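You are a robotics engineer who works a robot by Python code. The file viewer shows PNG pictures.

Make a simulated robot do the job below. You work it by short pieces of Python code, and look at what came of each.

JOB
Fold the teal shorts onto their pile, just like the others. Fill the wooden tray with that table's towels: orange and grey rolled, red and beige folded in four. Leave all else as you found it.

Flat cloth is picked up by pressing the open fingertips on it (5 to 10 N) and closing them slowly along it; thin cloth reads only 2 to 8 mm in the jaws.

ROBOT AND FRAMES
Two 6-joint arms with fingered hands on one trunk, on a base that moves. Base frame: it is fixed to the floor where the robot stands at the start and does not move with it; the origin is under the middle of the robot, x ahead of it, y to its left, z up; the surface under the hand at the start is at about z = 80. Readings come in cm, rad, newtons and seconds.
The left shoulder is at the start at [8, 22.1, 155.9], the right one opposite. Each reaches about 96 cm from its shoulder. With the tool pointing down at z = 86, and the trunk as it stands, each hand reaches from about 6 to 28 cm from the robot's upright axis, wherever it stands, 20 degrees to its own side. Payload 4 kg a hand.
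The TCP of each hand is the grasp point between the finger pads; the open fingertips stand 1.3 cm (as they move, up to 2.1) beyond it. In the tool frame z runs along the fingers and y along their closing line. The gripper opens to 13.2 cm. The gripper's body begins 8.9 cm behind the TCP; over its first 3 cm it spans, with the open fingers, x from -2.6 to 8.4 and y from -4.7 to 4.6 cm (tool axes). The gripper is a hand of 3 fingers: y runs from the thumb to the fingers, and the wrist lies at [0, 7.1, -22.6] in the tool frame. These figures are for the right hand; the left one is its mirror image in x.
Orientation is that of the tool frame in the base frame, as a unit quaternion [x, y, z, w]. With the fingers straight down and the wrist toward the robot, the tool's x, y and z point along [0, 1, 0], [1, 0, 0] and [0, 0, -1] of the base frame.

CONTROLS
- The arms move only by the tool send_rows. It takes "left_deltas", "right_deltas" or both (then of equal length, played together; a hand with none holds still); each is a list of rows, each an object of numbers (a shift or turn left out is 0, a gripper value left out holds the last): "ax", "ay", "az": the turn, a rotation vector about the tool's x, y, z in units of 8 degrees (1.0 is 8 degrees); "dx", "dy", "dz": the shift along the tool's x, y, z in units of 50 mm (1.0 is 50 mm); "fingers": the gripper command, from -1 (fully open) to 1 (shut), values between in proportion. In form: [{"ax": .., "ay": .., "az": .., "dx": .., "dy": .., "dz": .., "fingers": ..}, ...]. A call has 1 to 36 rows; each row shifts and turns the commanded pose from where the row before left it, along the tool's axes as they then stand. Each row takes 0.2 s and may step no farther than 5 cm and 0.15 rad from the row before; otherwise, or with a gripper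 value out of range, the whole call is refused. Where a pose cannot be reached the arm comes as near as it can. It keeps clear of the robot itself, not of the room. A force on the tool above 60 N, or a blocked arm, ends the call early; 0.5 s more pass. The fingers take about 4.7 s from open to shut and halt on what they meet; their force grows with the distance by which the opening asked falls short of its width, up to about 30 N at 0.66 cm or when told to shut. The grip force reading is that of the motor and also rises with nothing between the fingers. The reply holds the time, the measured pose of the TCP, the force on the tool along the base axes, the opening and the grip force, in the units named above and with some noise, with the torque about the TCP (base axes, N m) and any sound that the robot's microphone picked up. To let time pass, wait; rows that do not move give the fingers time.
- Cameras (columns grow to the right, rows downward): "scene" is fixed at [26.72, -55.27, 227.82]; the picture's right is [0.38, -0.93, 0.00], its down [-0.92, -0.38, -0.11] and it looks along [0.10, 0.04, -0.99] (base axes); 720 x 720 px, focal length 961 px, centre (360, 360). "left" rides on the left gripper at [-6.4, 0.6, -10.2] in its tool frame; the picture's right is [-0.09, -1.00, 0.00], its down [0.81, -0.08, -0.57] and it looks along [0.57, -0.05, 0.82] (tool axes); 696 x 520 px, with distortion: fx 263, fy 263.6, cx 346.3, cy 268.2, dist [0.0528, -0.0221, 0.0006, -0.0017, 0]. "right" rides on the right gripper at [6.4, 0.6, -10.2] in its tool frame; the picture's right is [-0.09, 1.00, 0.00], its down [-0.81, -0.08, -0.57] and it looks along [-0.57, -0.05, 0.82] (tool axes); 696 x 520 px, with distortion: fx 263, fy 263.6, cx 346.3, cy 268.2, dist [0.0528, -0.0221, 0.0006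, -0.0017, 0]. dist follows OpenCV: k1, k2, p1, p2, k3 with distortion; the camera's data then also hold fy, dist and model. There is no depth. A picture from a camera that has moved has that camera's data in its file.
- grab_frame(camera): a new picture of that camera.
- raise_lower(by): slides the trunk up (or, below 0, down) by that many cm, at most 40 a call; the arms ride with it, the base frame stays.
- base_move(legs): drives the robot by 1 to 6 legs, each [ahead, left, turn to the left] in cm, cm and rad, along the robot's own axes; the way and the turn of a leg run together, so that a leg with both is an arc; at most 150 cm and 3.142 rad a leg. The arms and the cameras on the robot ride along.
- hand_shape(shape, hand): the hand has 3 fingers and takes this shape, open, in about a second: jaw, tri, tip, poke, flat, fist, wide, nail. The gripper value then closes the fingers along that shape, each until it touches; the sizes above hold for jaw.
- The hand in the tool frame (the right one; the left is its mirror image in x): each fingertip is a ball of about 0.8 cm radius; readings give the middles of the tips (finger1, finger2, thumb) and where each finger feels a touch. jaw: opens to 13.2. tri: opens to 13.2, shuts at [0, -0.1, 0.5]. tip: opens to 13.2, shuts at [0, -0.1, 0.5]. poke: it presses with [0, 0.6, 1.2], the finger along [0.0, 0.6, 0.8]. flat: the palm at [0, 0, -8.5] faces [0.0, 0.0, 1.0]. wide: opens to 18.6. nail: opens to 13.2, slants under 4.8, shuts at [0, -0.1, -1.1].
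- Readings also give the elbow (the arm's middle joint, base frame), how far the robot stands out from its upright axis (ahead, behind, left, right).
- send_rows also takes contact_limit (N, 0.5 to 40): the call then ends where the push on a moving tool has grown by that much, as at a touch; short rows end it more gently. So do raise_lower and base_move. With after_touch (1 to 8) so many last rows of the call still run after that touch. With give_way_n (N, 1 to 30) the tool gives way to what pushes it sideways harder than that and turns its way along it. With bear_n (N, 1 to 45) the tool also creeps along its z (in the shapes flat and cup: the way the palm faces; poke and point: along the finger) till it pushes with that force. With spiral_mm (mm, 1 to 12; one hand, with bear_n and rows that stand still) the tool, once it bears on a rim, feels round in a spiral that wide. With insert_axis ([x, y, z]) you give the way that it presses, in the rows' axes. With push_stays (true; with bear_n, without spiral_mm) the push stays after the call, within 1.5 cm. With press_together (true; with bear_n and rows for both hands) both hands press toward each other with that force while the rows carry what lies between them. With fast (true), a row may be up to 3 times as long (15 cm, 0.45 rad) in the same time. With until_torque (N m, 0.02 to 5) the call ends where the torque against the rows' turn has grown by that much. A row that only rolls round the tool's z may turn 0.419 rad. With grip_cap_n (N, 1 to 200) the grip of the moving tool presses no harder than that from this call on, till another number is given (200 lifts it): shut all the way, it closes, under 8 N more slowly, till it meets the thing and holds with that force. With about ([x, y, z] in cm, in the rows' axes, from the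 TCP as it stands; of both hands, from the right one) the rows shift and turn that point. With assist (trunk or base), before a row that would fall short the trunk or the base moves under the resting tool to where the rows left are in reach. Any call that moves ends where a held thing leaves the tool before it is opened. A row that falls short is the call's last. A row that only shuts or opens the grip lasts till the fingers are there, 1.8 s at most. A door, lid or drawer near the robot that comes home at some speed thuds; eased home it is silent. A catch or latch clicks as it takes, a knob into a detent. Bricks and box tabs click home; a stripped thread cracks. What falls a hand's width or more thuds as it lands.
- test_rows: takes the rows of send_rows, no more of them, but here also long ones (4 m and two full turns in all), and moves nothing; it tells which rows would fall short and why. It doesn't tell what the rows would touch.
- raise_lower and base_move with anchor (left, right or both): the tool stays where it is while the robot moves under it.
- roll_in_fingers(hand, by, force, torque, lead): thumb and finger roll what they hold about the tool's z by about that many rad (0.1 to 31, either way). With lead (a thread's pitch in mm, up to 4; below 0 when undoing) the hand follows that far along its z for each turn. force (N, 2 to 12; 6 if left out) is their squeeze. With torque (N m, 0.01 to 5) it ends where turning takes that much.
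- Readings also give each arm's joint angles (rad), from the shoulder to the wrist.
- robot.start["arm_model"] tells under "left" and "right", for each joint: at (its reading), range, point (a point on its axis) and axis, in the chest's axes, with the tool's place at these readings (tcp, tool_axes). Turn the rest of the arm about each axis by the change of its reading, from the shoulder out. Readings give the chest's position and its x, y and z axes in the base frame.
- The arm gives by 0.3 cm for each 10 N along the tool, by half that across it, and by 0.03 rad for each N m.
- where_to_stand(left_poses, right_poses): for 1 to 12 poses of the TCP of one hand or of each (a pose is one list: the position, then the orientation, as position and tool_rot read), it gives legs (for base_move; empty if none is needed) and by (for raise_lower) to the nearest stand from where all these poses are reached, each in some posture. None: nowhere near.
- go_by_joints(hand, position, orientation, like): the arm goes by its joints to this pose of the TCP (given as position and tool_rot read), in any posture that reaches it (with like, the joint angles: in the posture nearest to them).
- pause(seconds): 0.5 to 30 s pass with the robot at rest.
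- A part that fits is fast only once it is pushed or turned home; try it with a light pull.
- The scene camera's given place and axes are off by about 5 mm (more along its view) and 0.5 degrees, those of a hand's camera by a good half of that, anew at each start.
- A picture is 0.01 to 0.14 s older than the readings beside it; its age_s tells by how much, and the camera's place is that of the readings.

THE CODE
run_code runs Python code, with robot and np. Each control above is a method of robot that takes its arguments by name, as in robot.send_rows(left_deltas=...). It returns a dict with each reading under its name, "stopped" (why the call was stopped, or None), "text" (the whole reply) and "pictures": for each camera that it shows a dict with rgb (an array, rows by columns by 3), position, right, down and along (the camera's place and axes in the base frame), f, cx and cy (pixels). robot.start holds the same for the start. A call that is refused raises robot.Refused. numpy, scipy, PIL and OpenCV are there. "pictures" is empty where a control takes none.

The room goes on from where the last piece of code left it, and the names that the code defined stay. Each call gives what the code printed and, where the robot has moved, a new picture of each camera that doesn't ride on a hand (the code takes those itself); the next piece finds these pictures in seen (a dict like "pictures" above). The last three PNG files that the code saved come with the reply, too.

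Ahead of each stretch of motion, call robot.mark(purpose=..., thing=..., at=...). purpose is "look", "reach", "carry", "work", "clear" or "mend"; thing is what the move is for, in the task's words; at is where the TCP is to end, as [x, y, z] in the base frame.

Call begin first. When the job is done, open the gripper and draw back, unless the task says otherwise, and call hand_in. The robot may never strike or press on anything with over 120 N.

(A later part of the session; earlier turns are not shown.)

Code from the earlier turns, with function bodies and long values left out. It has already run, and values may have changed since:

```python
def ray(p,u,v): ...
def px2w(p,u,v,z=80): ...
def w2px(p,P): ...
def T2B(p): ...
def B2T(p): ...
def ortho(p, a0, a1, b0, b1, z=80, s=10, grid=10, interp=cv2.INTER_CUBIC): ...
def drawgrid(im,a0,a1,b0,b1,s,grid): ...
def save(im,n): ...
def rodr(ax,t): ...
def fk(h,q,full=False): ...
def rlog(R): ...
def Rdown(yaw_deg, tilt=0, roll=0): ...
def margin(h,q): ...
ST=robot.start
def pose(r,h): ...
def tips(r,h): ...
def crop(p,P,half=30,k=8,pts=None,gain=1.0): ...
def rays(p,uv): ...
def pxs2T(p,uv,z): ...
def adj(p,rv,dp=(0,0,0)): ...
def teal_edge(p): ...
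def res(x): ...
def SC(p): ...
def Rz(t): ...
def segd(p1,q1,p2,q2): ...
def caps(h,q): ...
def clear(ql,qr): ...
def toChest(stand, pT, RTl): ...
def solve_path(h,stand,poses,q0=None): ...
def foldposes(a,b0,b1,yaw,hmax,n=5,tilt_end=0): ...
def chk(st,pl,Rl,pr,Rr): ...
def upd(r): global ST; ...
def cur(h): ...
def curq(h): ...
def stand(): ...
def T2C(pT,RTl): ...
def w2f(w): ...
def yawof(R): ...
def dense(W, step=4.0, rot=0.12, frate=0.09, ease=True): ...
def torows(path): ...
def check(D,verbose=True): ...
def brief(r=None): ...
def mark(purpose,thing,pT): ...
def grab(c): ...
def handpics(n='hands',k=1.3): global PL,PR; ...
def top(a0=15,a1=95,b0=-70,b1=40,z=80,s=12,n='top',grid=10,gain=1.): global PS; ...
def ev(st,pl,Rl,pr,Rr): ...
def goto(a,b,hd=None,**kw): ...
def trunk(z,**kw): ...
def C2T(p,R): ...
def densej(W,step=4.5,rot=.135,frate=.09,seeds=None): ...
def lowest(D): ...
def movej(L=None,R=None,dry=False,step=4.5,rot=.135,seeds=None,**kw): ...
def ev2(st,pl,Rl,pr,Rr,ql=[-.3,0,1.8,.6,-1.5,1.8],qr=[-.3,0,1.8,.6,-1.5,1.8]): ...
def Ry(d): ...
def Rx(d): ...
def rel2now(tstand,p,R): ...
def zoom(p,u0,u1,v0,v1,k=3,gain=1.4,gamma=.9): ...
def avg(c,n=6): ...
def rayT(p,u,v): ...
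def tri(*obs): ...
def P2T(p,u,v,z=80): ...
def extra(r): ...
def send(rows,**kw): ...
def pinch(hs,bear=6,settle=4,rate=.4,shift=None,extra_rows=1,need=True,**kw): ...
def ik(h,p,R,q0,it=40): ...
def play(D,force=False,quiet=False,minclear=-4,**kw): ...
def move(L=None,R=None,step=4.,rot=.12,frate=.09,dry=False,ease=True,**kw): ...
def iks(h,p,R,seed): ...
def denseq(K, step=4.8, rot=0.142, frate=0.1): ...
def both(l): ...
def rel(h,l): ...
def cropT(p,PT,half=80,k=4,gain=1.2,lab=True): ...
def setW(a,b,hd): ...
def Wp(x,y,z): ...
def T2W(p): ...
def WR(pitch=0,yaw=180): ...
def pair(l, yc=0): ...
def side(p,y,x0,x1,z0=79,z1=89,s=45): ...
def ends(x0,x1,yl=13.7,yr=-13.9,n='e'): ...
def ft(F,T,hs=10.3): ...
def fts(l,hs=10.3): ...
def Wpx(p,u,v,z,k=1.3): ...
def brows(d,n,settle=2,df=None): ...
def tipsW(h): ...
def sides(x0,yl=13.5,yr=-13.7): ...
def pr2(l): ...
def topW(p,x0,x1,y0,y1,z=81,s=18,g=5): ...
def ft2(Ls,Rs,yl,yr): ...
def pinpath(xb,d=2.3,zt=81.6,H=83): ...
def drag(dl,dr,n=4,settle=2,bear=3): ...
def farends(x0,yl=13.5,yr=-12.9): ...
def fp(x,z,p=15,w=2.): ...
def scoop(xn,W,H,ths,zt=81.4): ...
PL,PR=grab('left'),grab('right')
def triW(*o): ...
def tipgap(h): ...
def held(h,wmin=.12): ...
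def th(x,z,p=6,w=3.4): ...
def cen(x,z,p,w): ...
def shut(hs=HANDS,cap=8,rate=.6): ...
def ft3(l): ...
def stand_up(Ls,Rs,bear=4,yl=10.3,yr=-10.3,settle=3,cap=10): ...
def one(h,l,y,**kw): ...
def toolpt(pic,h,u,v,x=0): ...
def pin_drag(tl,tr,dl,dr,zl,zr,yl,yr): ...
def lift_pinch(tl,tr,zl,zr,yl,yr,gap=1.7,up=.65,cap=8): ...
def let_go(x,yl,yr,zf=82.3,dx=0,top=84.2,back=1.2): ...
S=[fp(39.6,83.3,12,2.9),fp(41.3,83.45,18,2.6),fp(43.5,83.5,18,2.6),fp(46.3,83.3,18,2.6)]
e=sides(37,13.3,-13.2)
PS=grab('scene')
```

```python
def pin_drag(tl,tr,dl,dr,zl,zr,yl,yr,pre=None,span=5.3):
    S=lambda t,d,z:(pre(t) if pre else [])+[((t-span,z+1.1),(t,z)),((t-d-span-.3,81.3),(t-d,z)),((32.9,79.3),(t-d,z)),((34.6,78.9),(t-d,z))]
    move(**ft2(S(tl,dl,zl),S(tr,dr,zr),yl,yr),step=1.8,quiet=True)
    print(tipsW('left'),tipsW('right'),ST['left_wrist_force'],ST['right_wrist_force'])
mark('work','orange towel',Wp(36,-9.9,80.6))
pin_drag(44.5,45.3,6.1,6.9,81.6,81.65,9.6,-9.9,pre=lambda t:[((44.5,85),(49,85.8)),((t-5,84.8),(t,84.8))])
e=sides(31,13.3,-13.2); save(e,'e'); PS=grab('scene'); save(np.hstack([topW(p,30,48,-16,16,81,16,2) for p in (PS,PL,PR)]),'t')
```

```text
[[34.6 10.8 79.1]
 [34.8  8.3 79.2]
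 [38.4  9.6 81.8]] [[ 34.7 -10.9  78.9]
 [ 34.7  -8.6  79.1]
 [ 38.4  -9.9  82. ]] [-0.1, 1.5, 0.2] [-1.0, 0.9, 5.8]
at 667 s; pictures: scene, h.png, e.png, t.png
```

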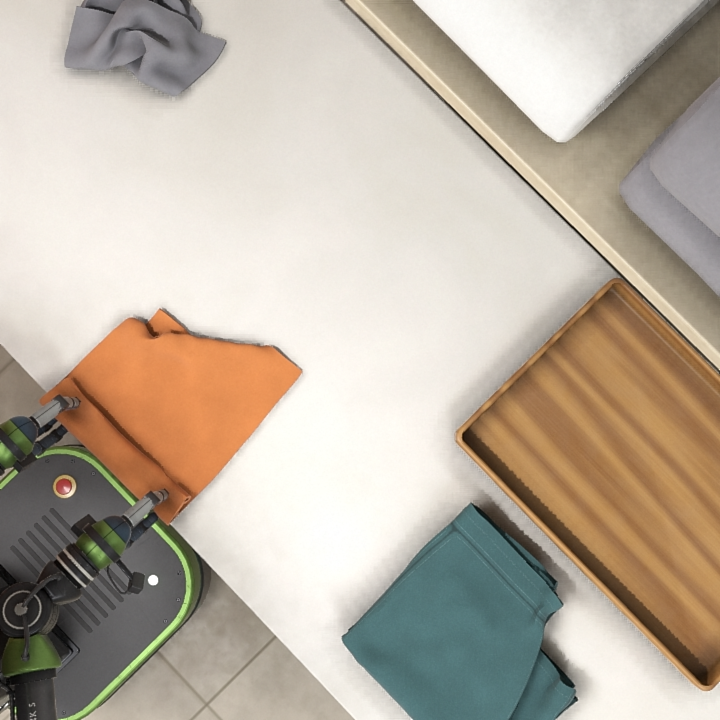

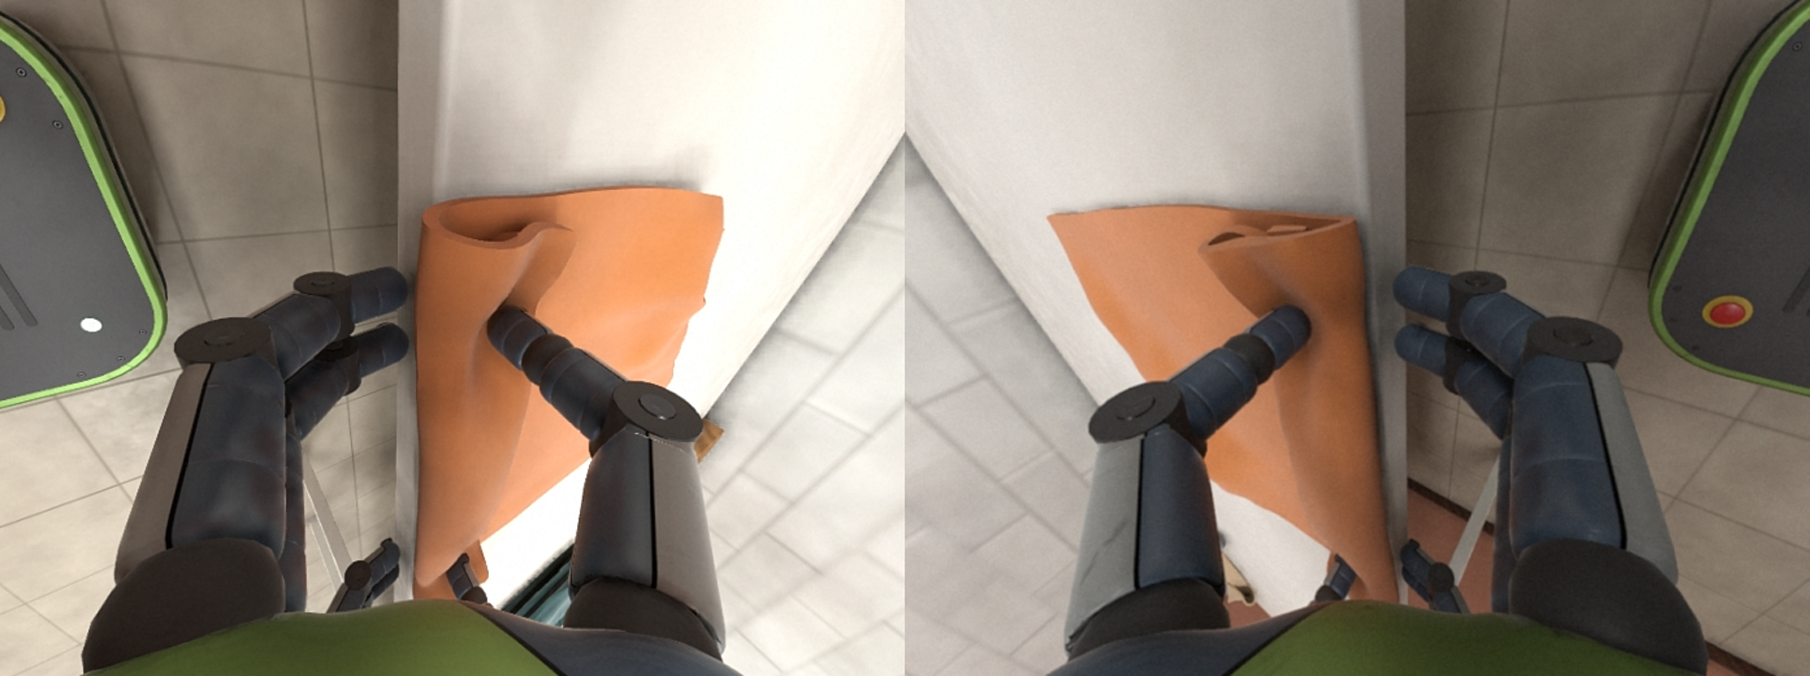

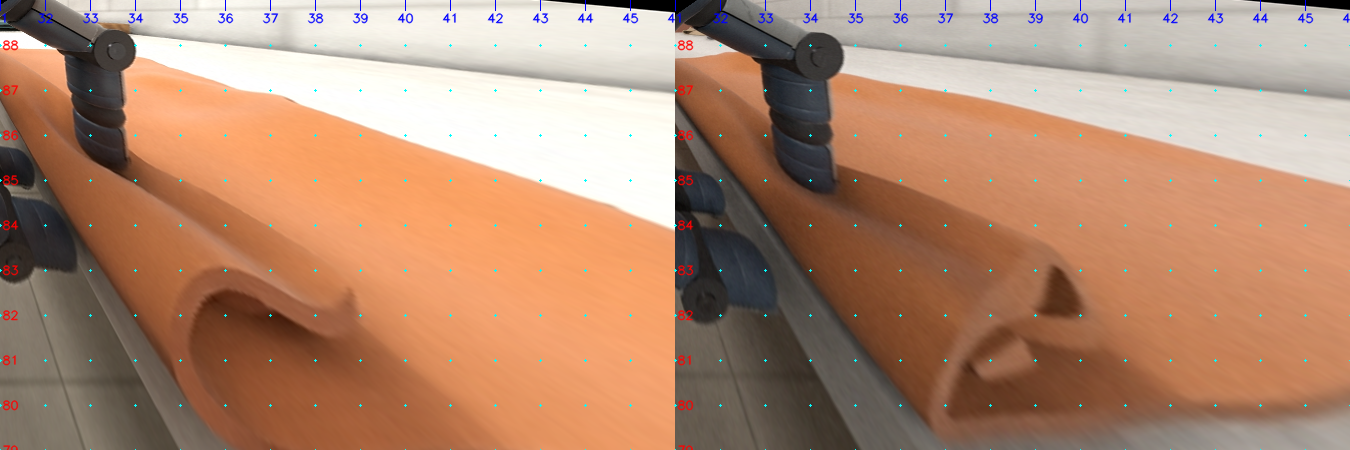

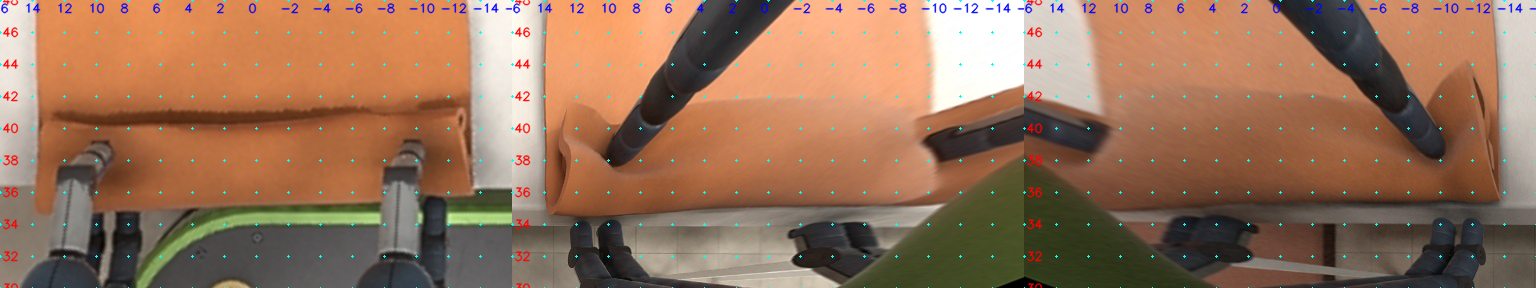

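```python
mark('work','orange towel',Wp(45,-9.95,83.1))
lift_pinch(38.4,38.3,81.6,81.75,9.6,-9.9,gap=1.9)
move(**pr2([(38.6,38.6,83.5,-30,9.62,-9.92),(40.8,40.9,83.9,-42,9.65,-9.95),(42.6,42.8,83.5,-52,9.65,-9.95),(44.7,45,83.1,-58,9.65,-9.95)]),step=1.5,quiet=True)
print(tipsW('left'),tipsW('right'))
e=sides(35,13.3,-13.2); save(e,'e'); PS=grab('scene'); save(np.hstack([topW(p,34,52,-16,16,81.5,16,2) for p in (PS,PL,PR)]),'t')
```

```text
L [20.  -3.9 82.4] yaw 180 z [-0.33  0.01 -0.94] w 1.52 g 7.8 F [ 1.7 -0.4  2.6] tipz [82.4 82.3 81.8]
R [ 20.  -23.4  82.6] yaw -180 z [-0.32 -0.   -0.95] w 1.4 g 7.6 F [0.6 0.1 3.8] tipz [82.6 82.6 82. ]
t 670.6 stand [-17.6 -14.4   0.1 138.5] stopped: None
[2.59, 2.44]
[[43.4 10.9 83.8]
 [43.5  8.5 83.8]
 [45.1  9.6 81.8]] [[ 43.9 -11.3  83.7]
 [ 43.9  -8.9  83.8]
 [ 45.4 -10.   81.9]]
at 673 s; pictures: scene, h.png, e.png, t.png
```

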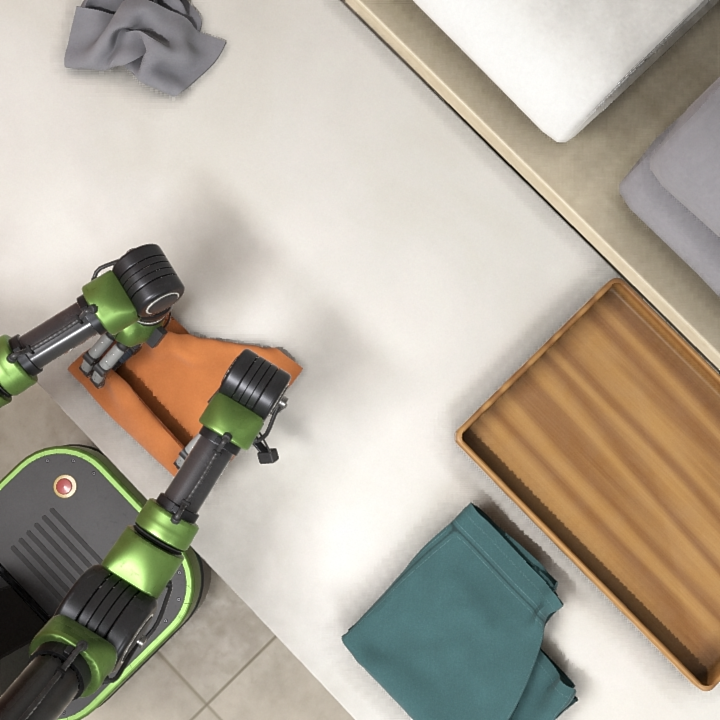

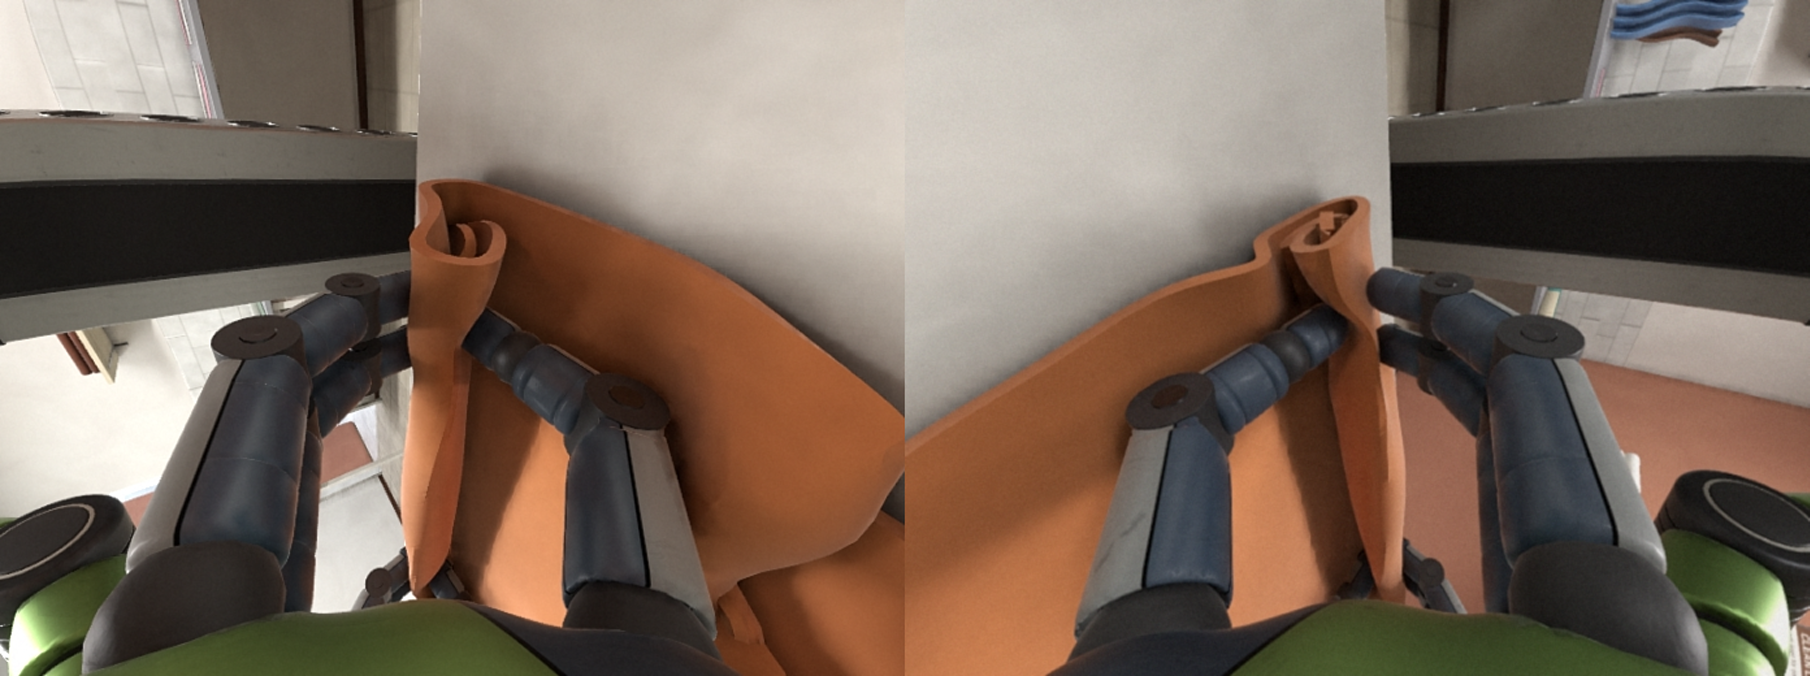

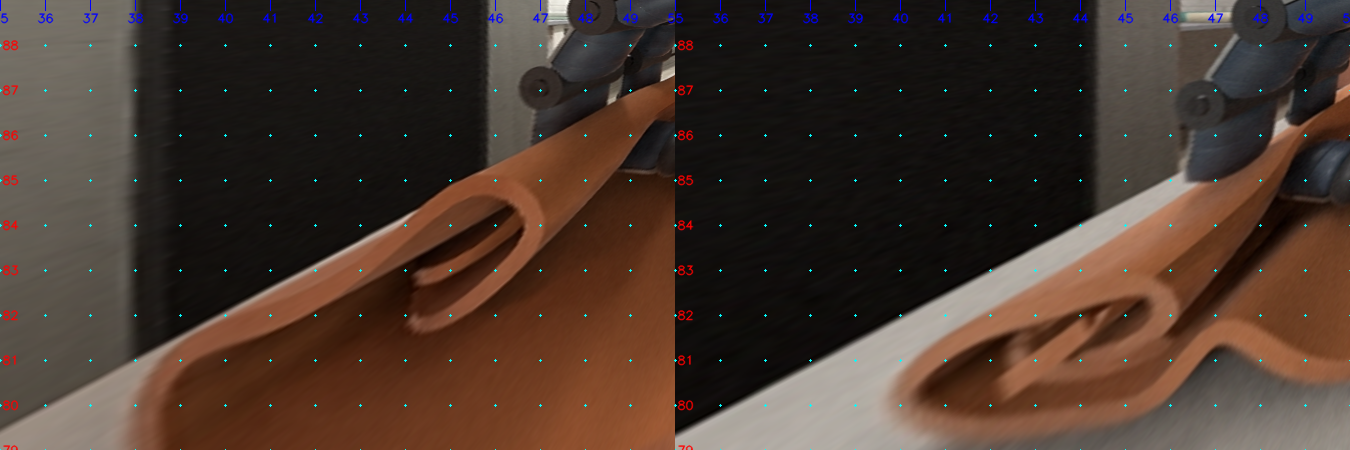

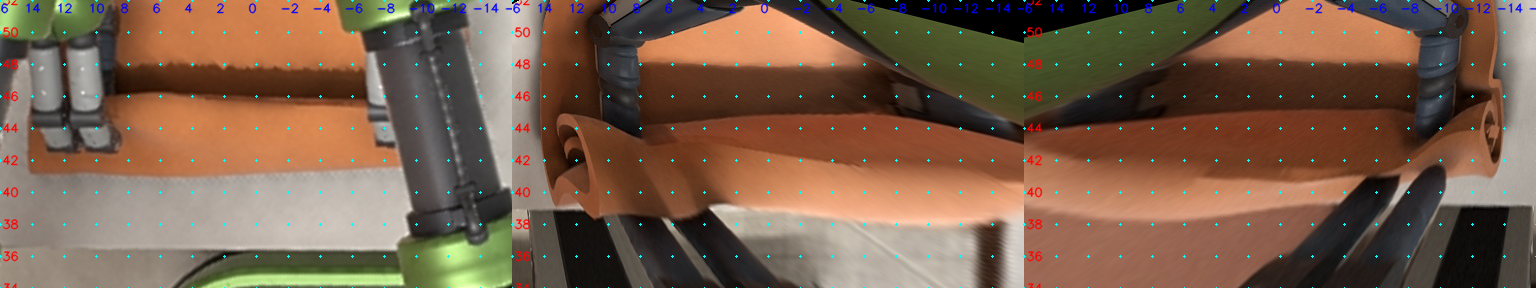

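```python
def let_go(x,yl,yr,zf=82.5,dx=0,top=84.8,back=.8,fw=.5):
    S=lambda x:[((x-.9,83.6),(x+1.1,81.75)),((x-.9+fw,zf+.2),(x+2.6,81.7)),((x-.9+fw,zf),(x+4.0,81.8)),((x-.9,top-.6),(x+3.6,top-.2)),((x-4.2,top),(x+back,top))]
    move(**ft2(S(x),S(x+dx),yl,yr),step=1.6,quiet=True)
def look(x0=35,yl=13.3,yr=-13.2):
    global PS
    e=sides(x0,yl,yr); save(e,'e'); PS=grab('scene'); save(np.hstack([topW(p,x0-1,x0+17,-16,16,81.5,16,2) for p in (PS,PL,PR)]),'t')
mark('work','orange towel',Wp(43.3,-9.95,85.2))
let_go(44.7,9.65,-9.95,dx=.3)
look()
```

```text
at 676 s; pictures: scene, h.png, e.png, t.png
```

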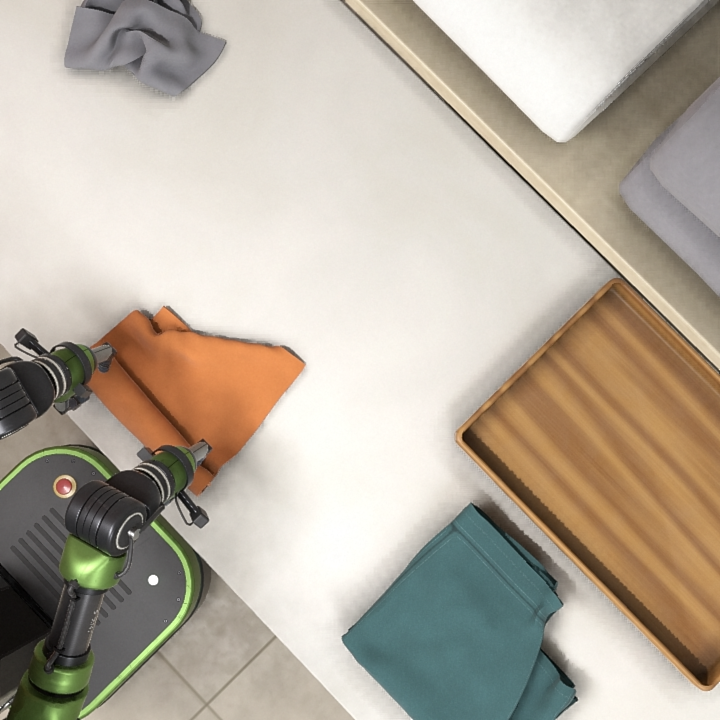

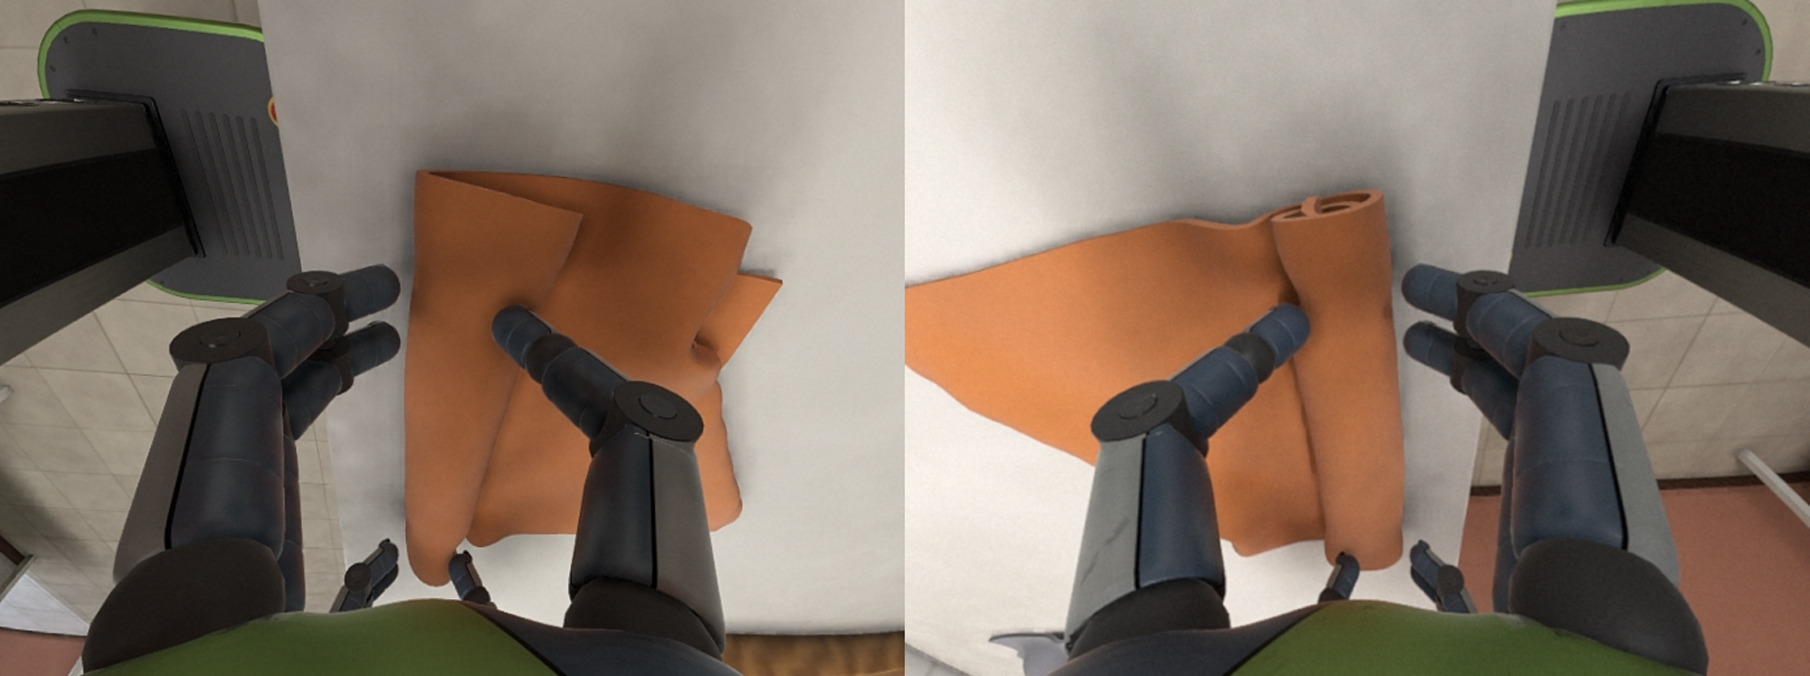

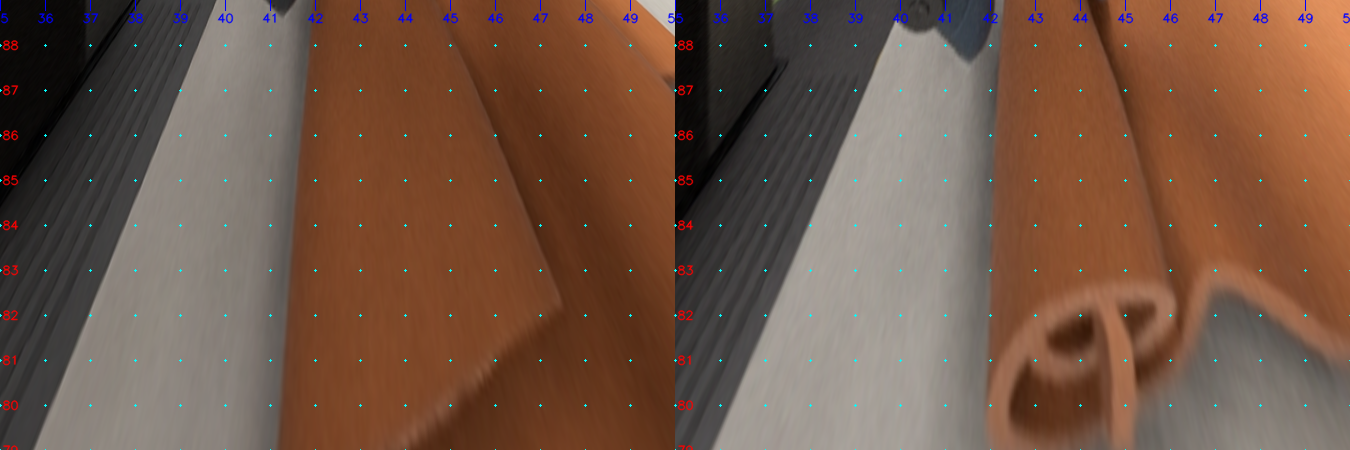

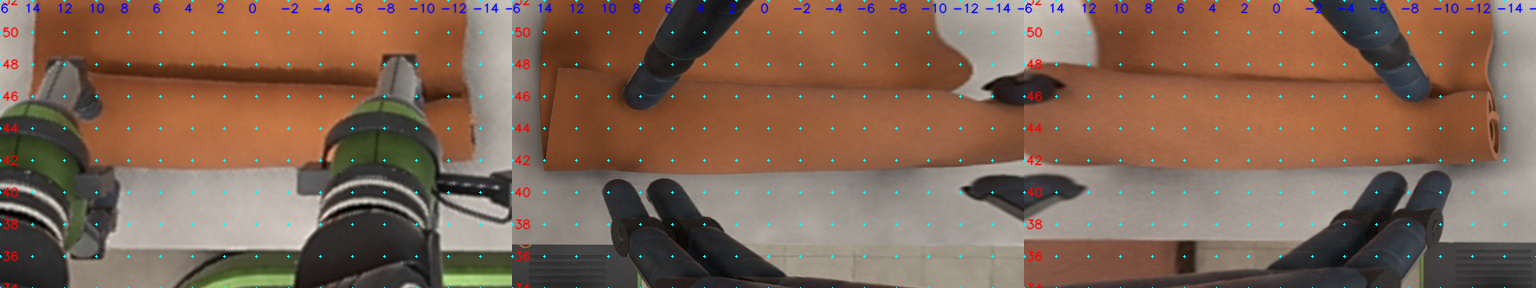

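```python
save(np.hstack([topW(p,40,68,-16,16,80.6,18,2) for p in (PS,PL)]),'t')
save(np.hstack([zoom(PS,110,240,285,380,6),zoom(PL,500,620,150,330,3.17)[:570]]),'z')
```

```text
at 676 s; pictures: t.png, z.png
```

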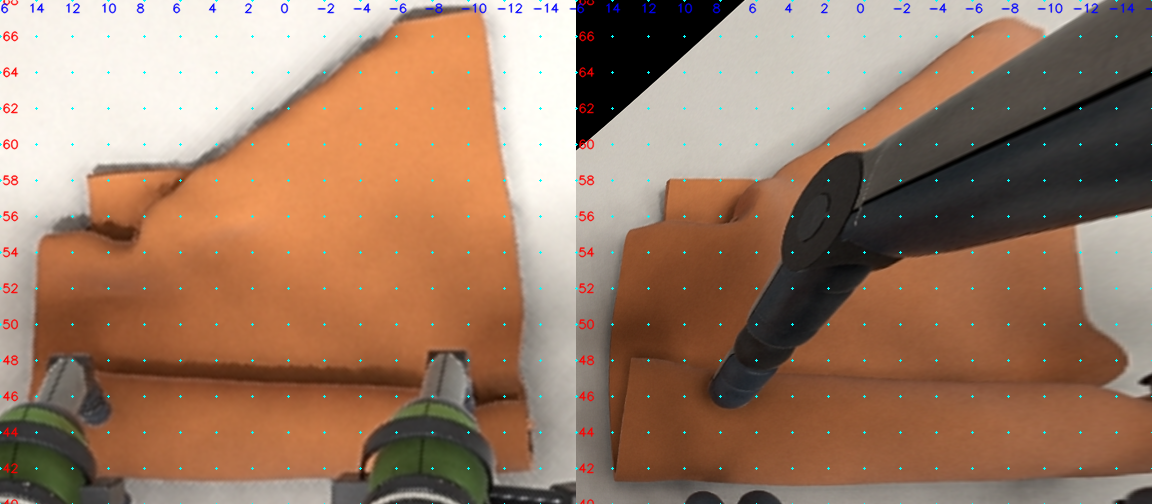

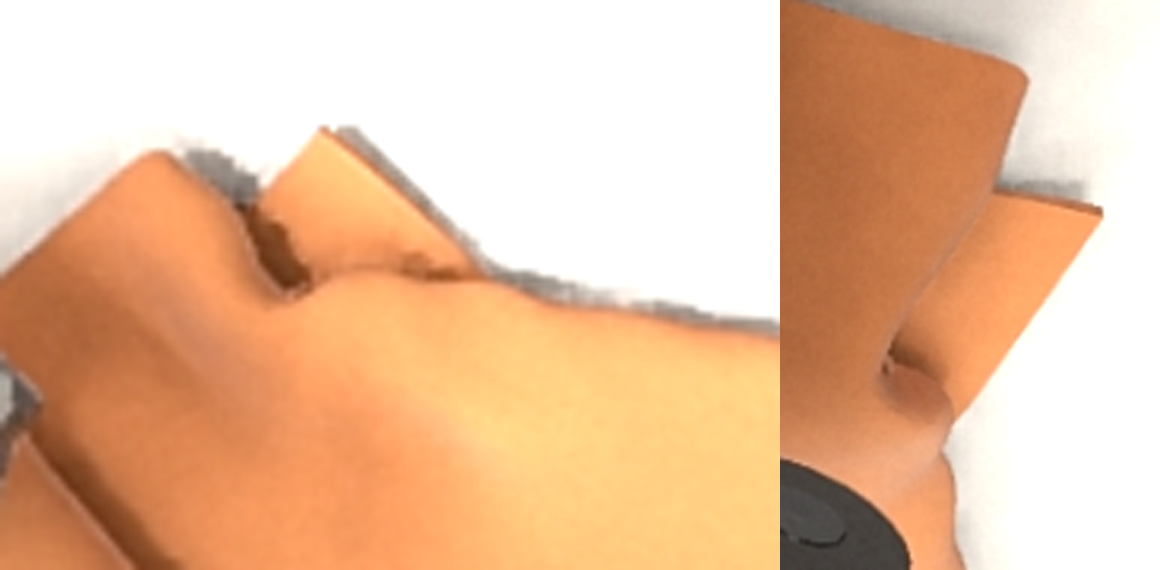

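```python
mark('mend','orange towel',Wp(61.5,10,82.7))
Ls=[th(52,85.3,-15,2.8),th(56.9,83.3,-35,2.5),th(56.9,81.05,-35,2.5)]
Rs=[th(45.5,84.5,3,3.5),th(45.2,83.5,8,3.6),th(45.2,81.9,11,3.7)]
move(**ft2(Ls,Rs,9.4,-9.9),step=2.5,quiet=True)
print(tipsW('left'),ST['left_wrist_force'],ST['right_wrist_force'])
one('left',[th(63,81.05,-35,2.5)],10.6,step=1.3,quiet=True)
print(tipsW('left'),ST['left_wrist_force'])
handpics('h'); PS=grab('scene'); save(np.hstack([topW(p,38,70,-16,18,80.6,16,2) for p in (PS,PL)]),'t')
```

```text
| right_touch: [[0.83, 2.59, 1.47], -, -]
[[53.6 10.5 83.4]
 [53.6  8.1 83.5]
 [56.9  9.4 81.2]] [1.1, -0.3, 3.9] [-0.7, 1.2, 4.5]
  | right_touch: [-, [-1.26, 2.58, 1.5], -]
[[59.6 11.7 83.5]
 [59.6  9.3 83.5]
 [63.  10.6 81.1]] [-1.1, 0.7, 6.6]
at 681 s; pictures: scene, h.png, t.png
```

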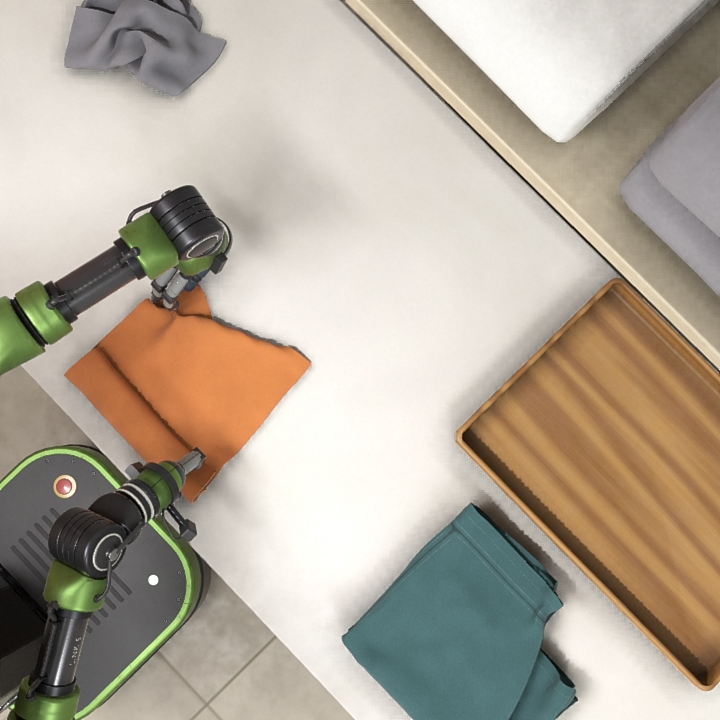

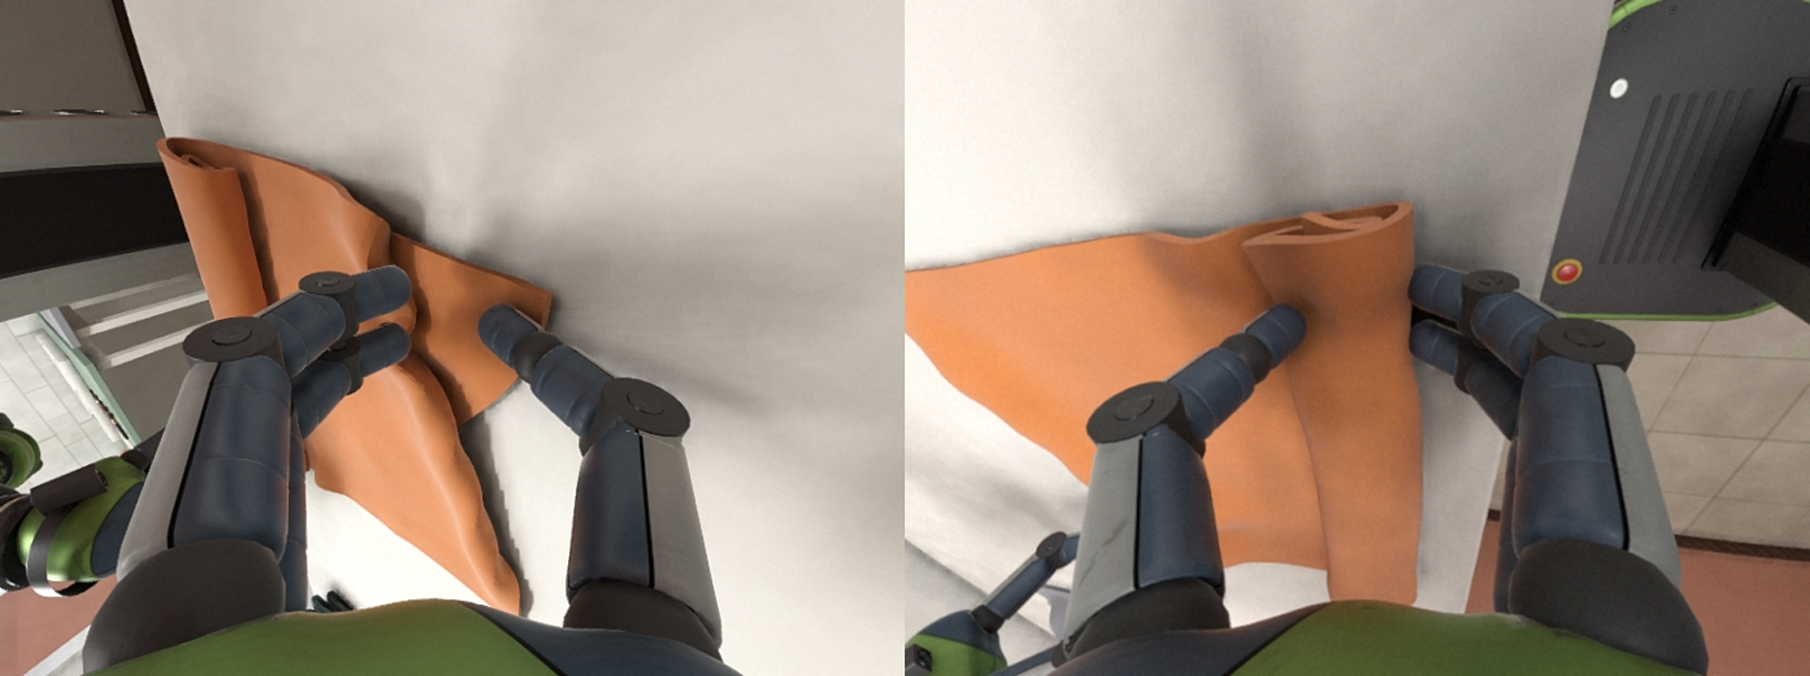

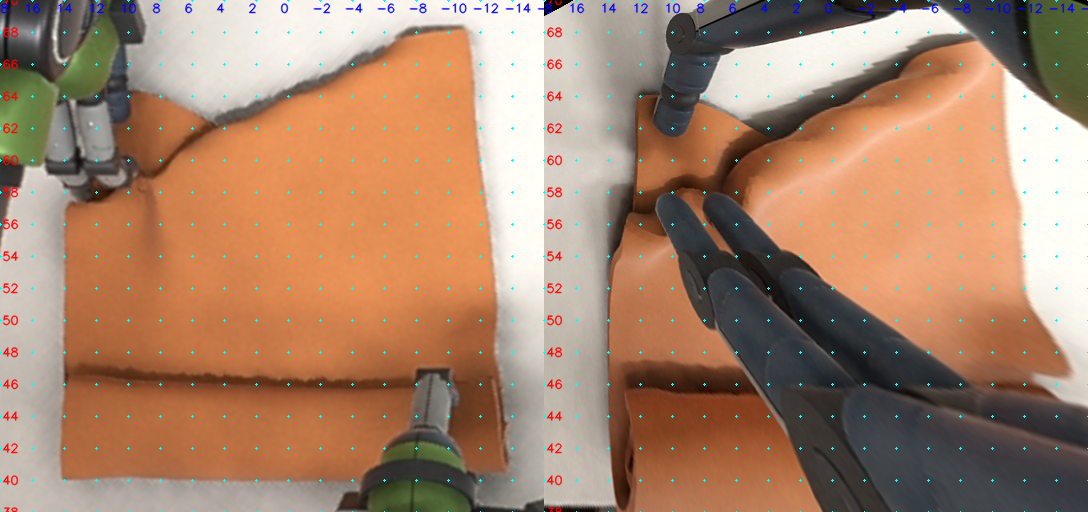

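```python
mark('work','orange towel',Wp(36.5,-9.9,80.8))
one('left',[th(63,83.8,-28,2.8),th(52,86,-8,3.4),th(44.5,85,8,3.7),th(44.4,81.75,11,3.7)],9.6,step=3,quiet=True)
S=lambda t,z:[((t-6,81.3),(t,z)),((32.9,79.3),(t,z)),((34.6,78.9),(t,z))]
move(**ft2(S(39.3,81.75),S(39.8,81.8),9.6,-9.9),step=1.8,quiet=True)
print(tipsW('left'),tipsW('right'),ST['left_wrist_force'],ST['right_wrist_force'])
look(31)
```

```text
| left_touch: [[-1.01, 2.48, 1.52], [1.17, 2.41, 1.43], -]
  | right_touch: [[0.89, 2.56, 1.52], [-1.4, 2.54, 1.49], -]
[[34.6 10.8 78.9]
 [34.7  8.4 78.9]
 [39.7  9.6 81.9]] [[ 34.6 -11.   78.9]
 [ 34.6  -8.6  78.9]
 [ 39.8  -9.8  82. ]] [-1.4, 1.6, 3.5] [-0.8, 1.2, 4.2]
at 686 s; pictures: scene, h.png, e.png, t.png
```

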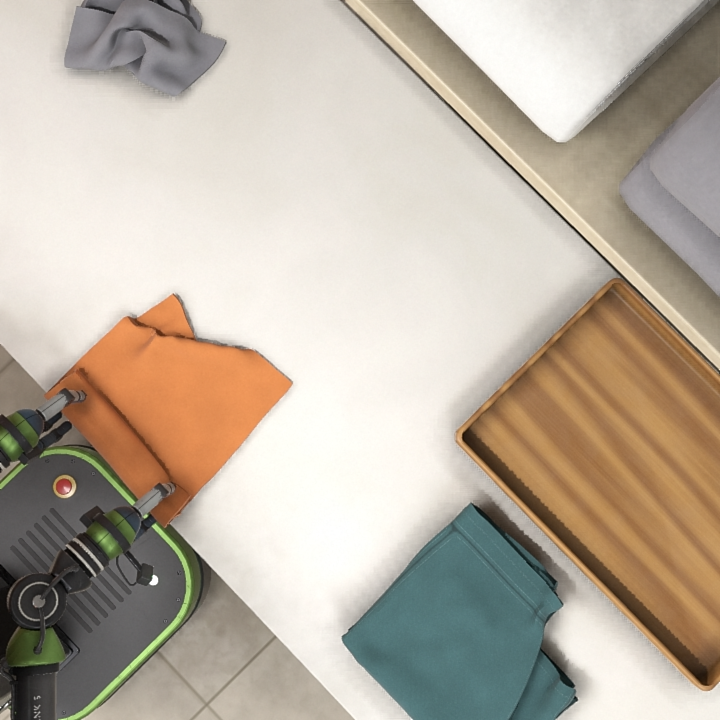

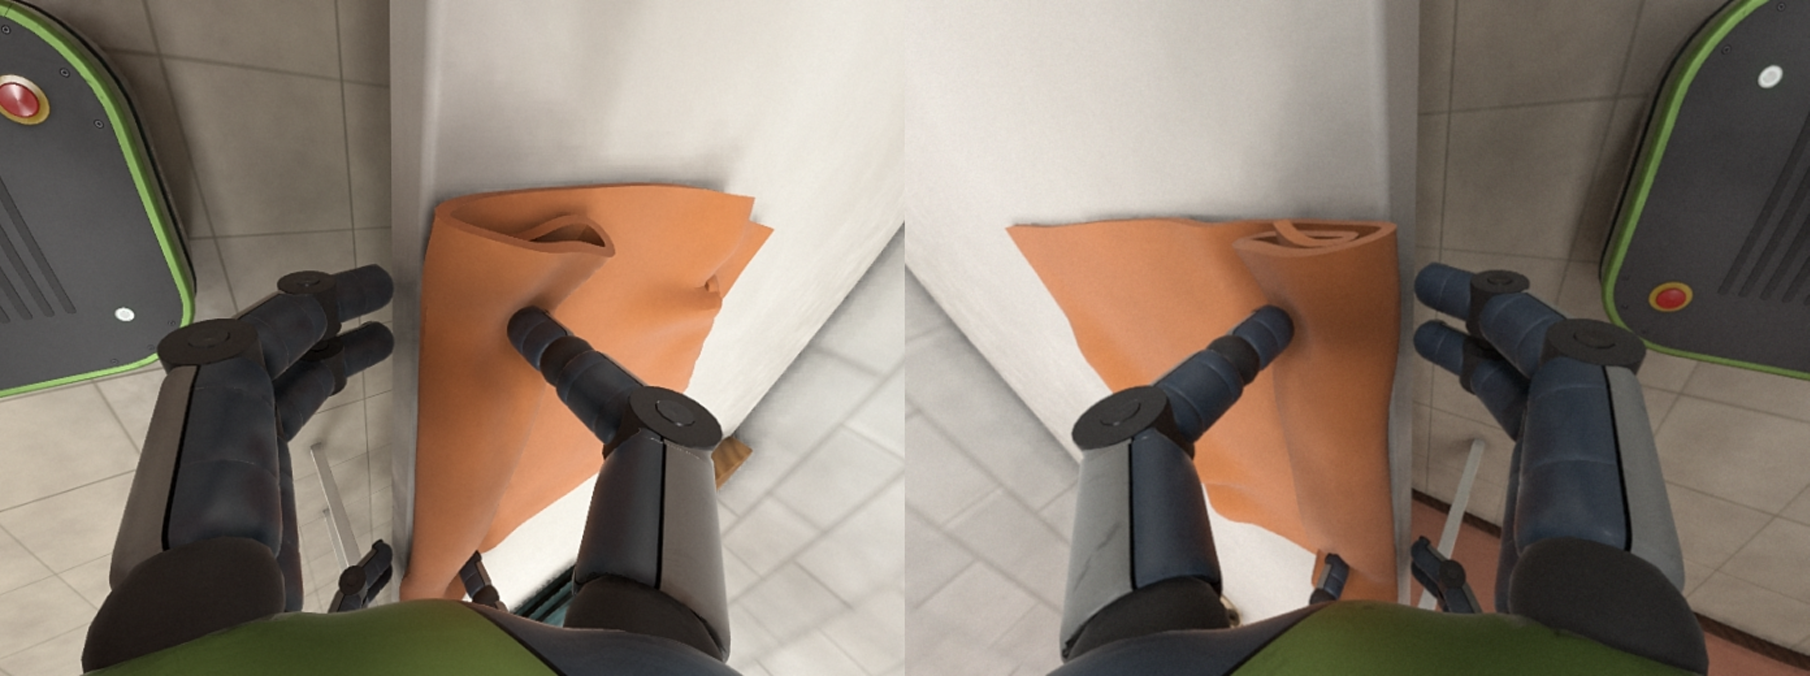

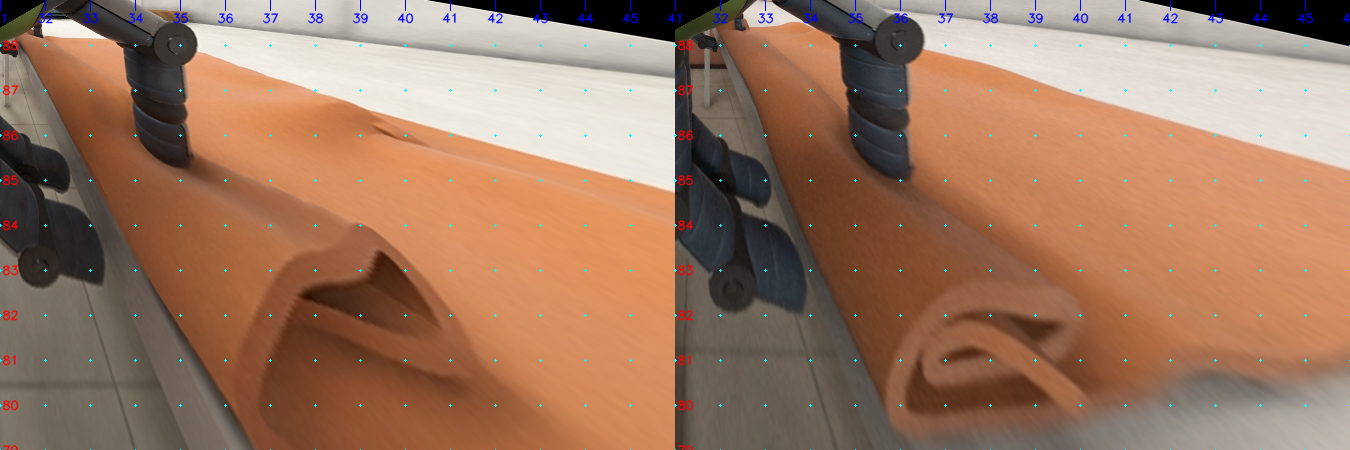

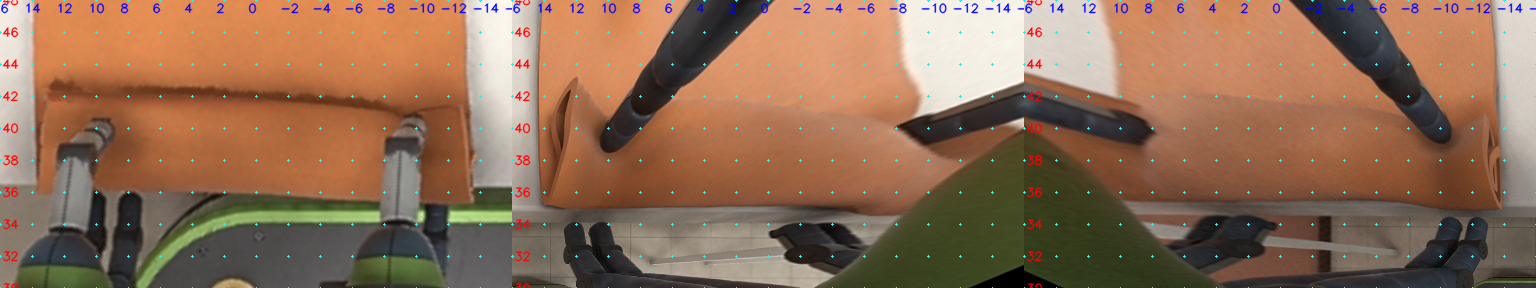

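```python
mark('work','orange towel',Wp(45.2,-9.95,83.2))
move(**ft2([((34.6,78.9),(38.6,81.75))],[((34.6,78.9),(39.5,81.8))],9.6,-9.9),step=1.2,quiet=True)
lift_pinch(38.6,39.5,81.75,81.8,9.6,-9.9,gap=2.1,up=.8)
move(**pr2([(38.9,39.5,83.7,-31,9.62,-9.92),(40.9,41.3,84.1,-42,9.65,-9.95),(42.8,43.1,83.7,-52,9.65,-9.95),(45,45.3,83.25,-58,9.65,-9.95)]),step=1.5,quiet=True)
print(tipsW('left'),tipsW('right'))
look()
```

```text
L [20.3 -3.9 82.6] yaw -180 z [-0.35  0.   -0.94] w 1.44 g 7.6 F [ 2.3 -1.   6.1] tipz [82.5 82.5 82. ]
R [ 21.  -23.4  82.6] yaw 180 z [-0.36 -0.   -0.93] w 1.48 g 8.1 F [ 0.7 -0.1  2. ] tipz [82.7 82.6 81.8]
t 691.9 stand [-17.6 -14.4   0.1 138.5] stopped: None
[2.51, 2.72]
[[44.  10.9 83.7]
 [43.9  8.5 83.7]
 [45.4  9.7 81.9]] [[ 44.2 -11.1  84. ]
 [ 44.3  -8.8  84. ]
 [ 45.9 -10.   82. ]]
at 695 s; pictures: scene, h.png, e.png, t.png
```

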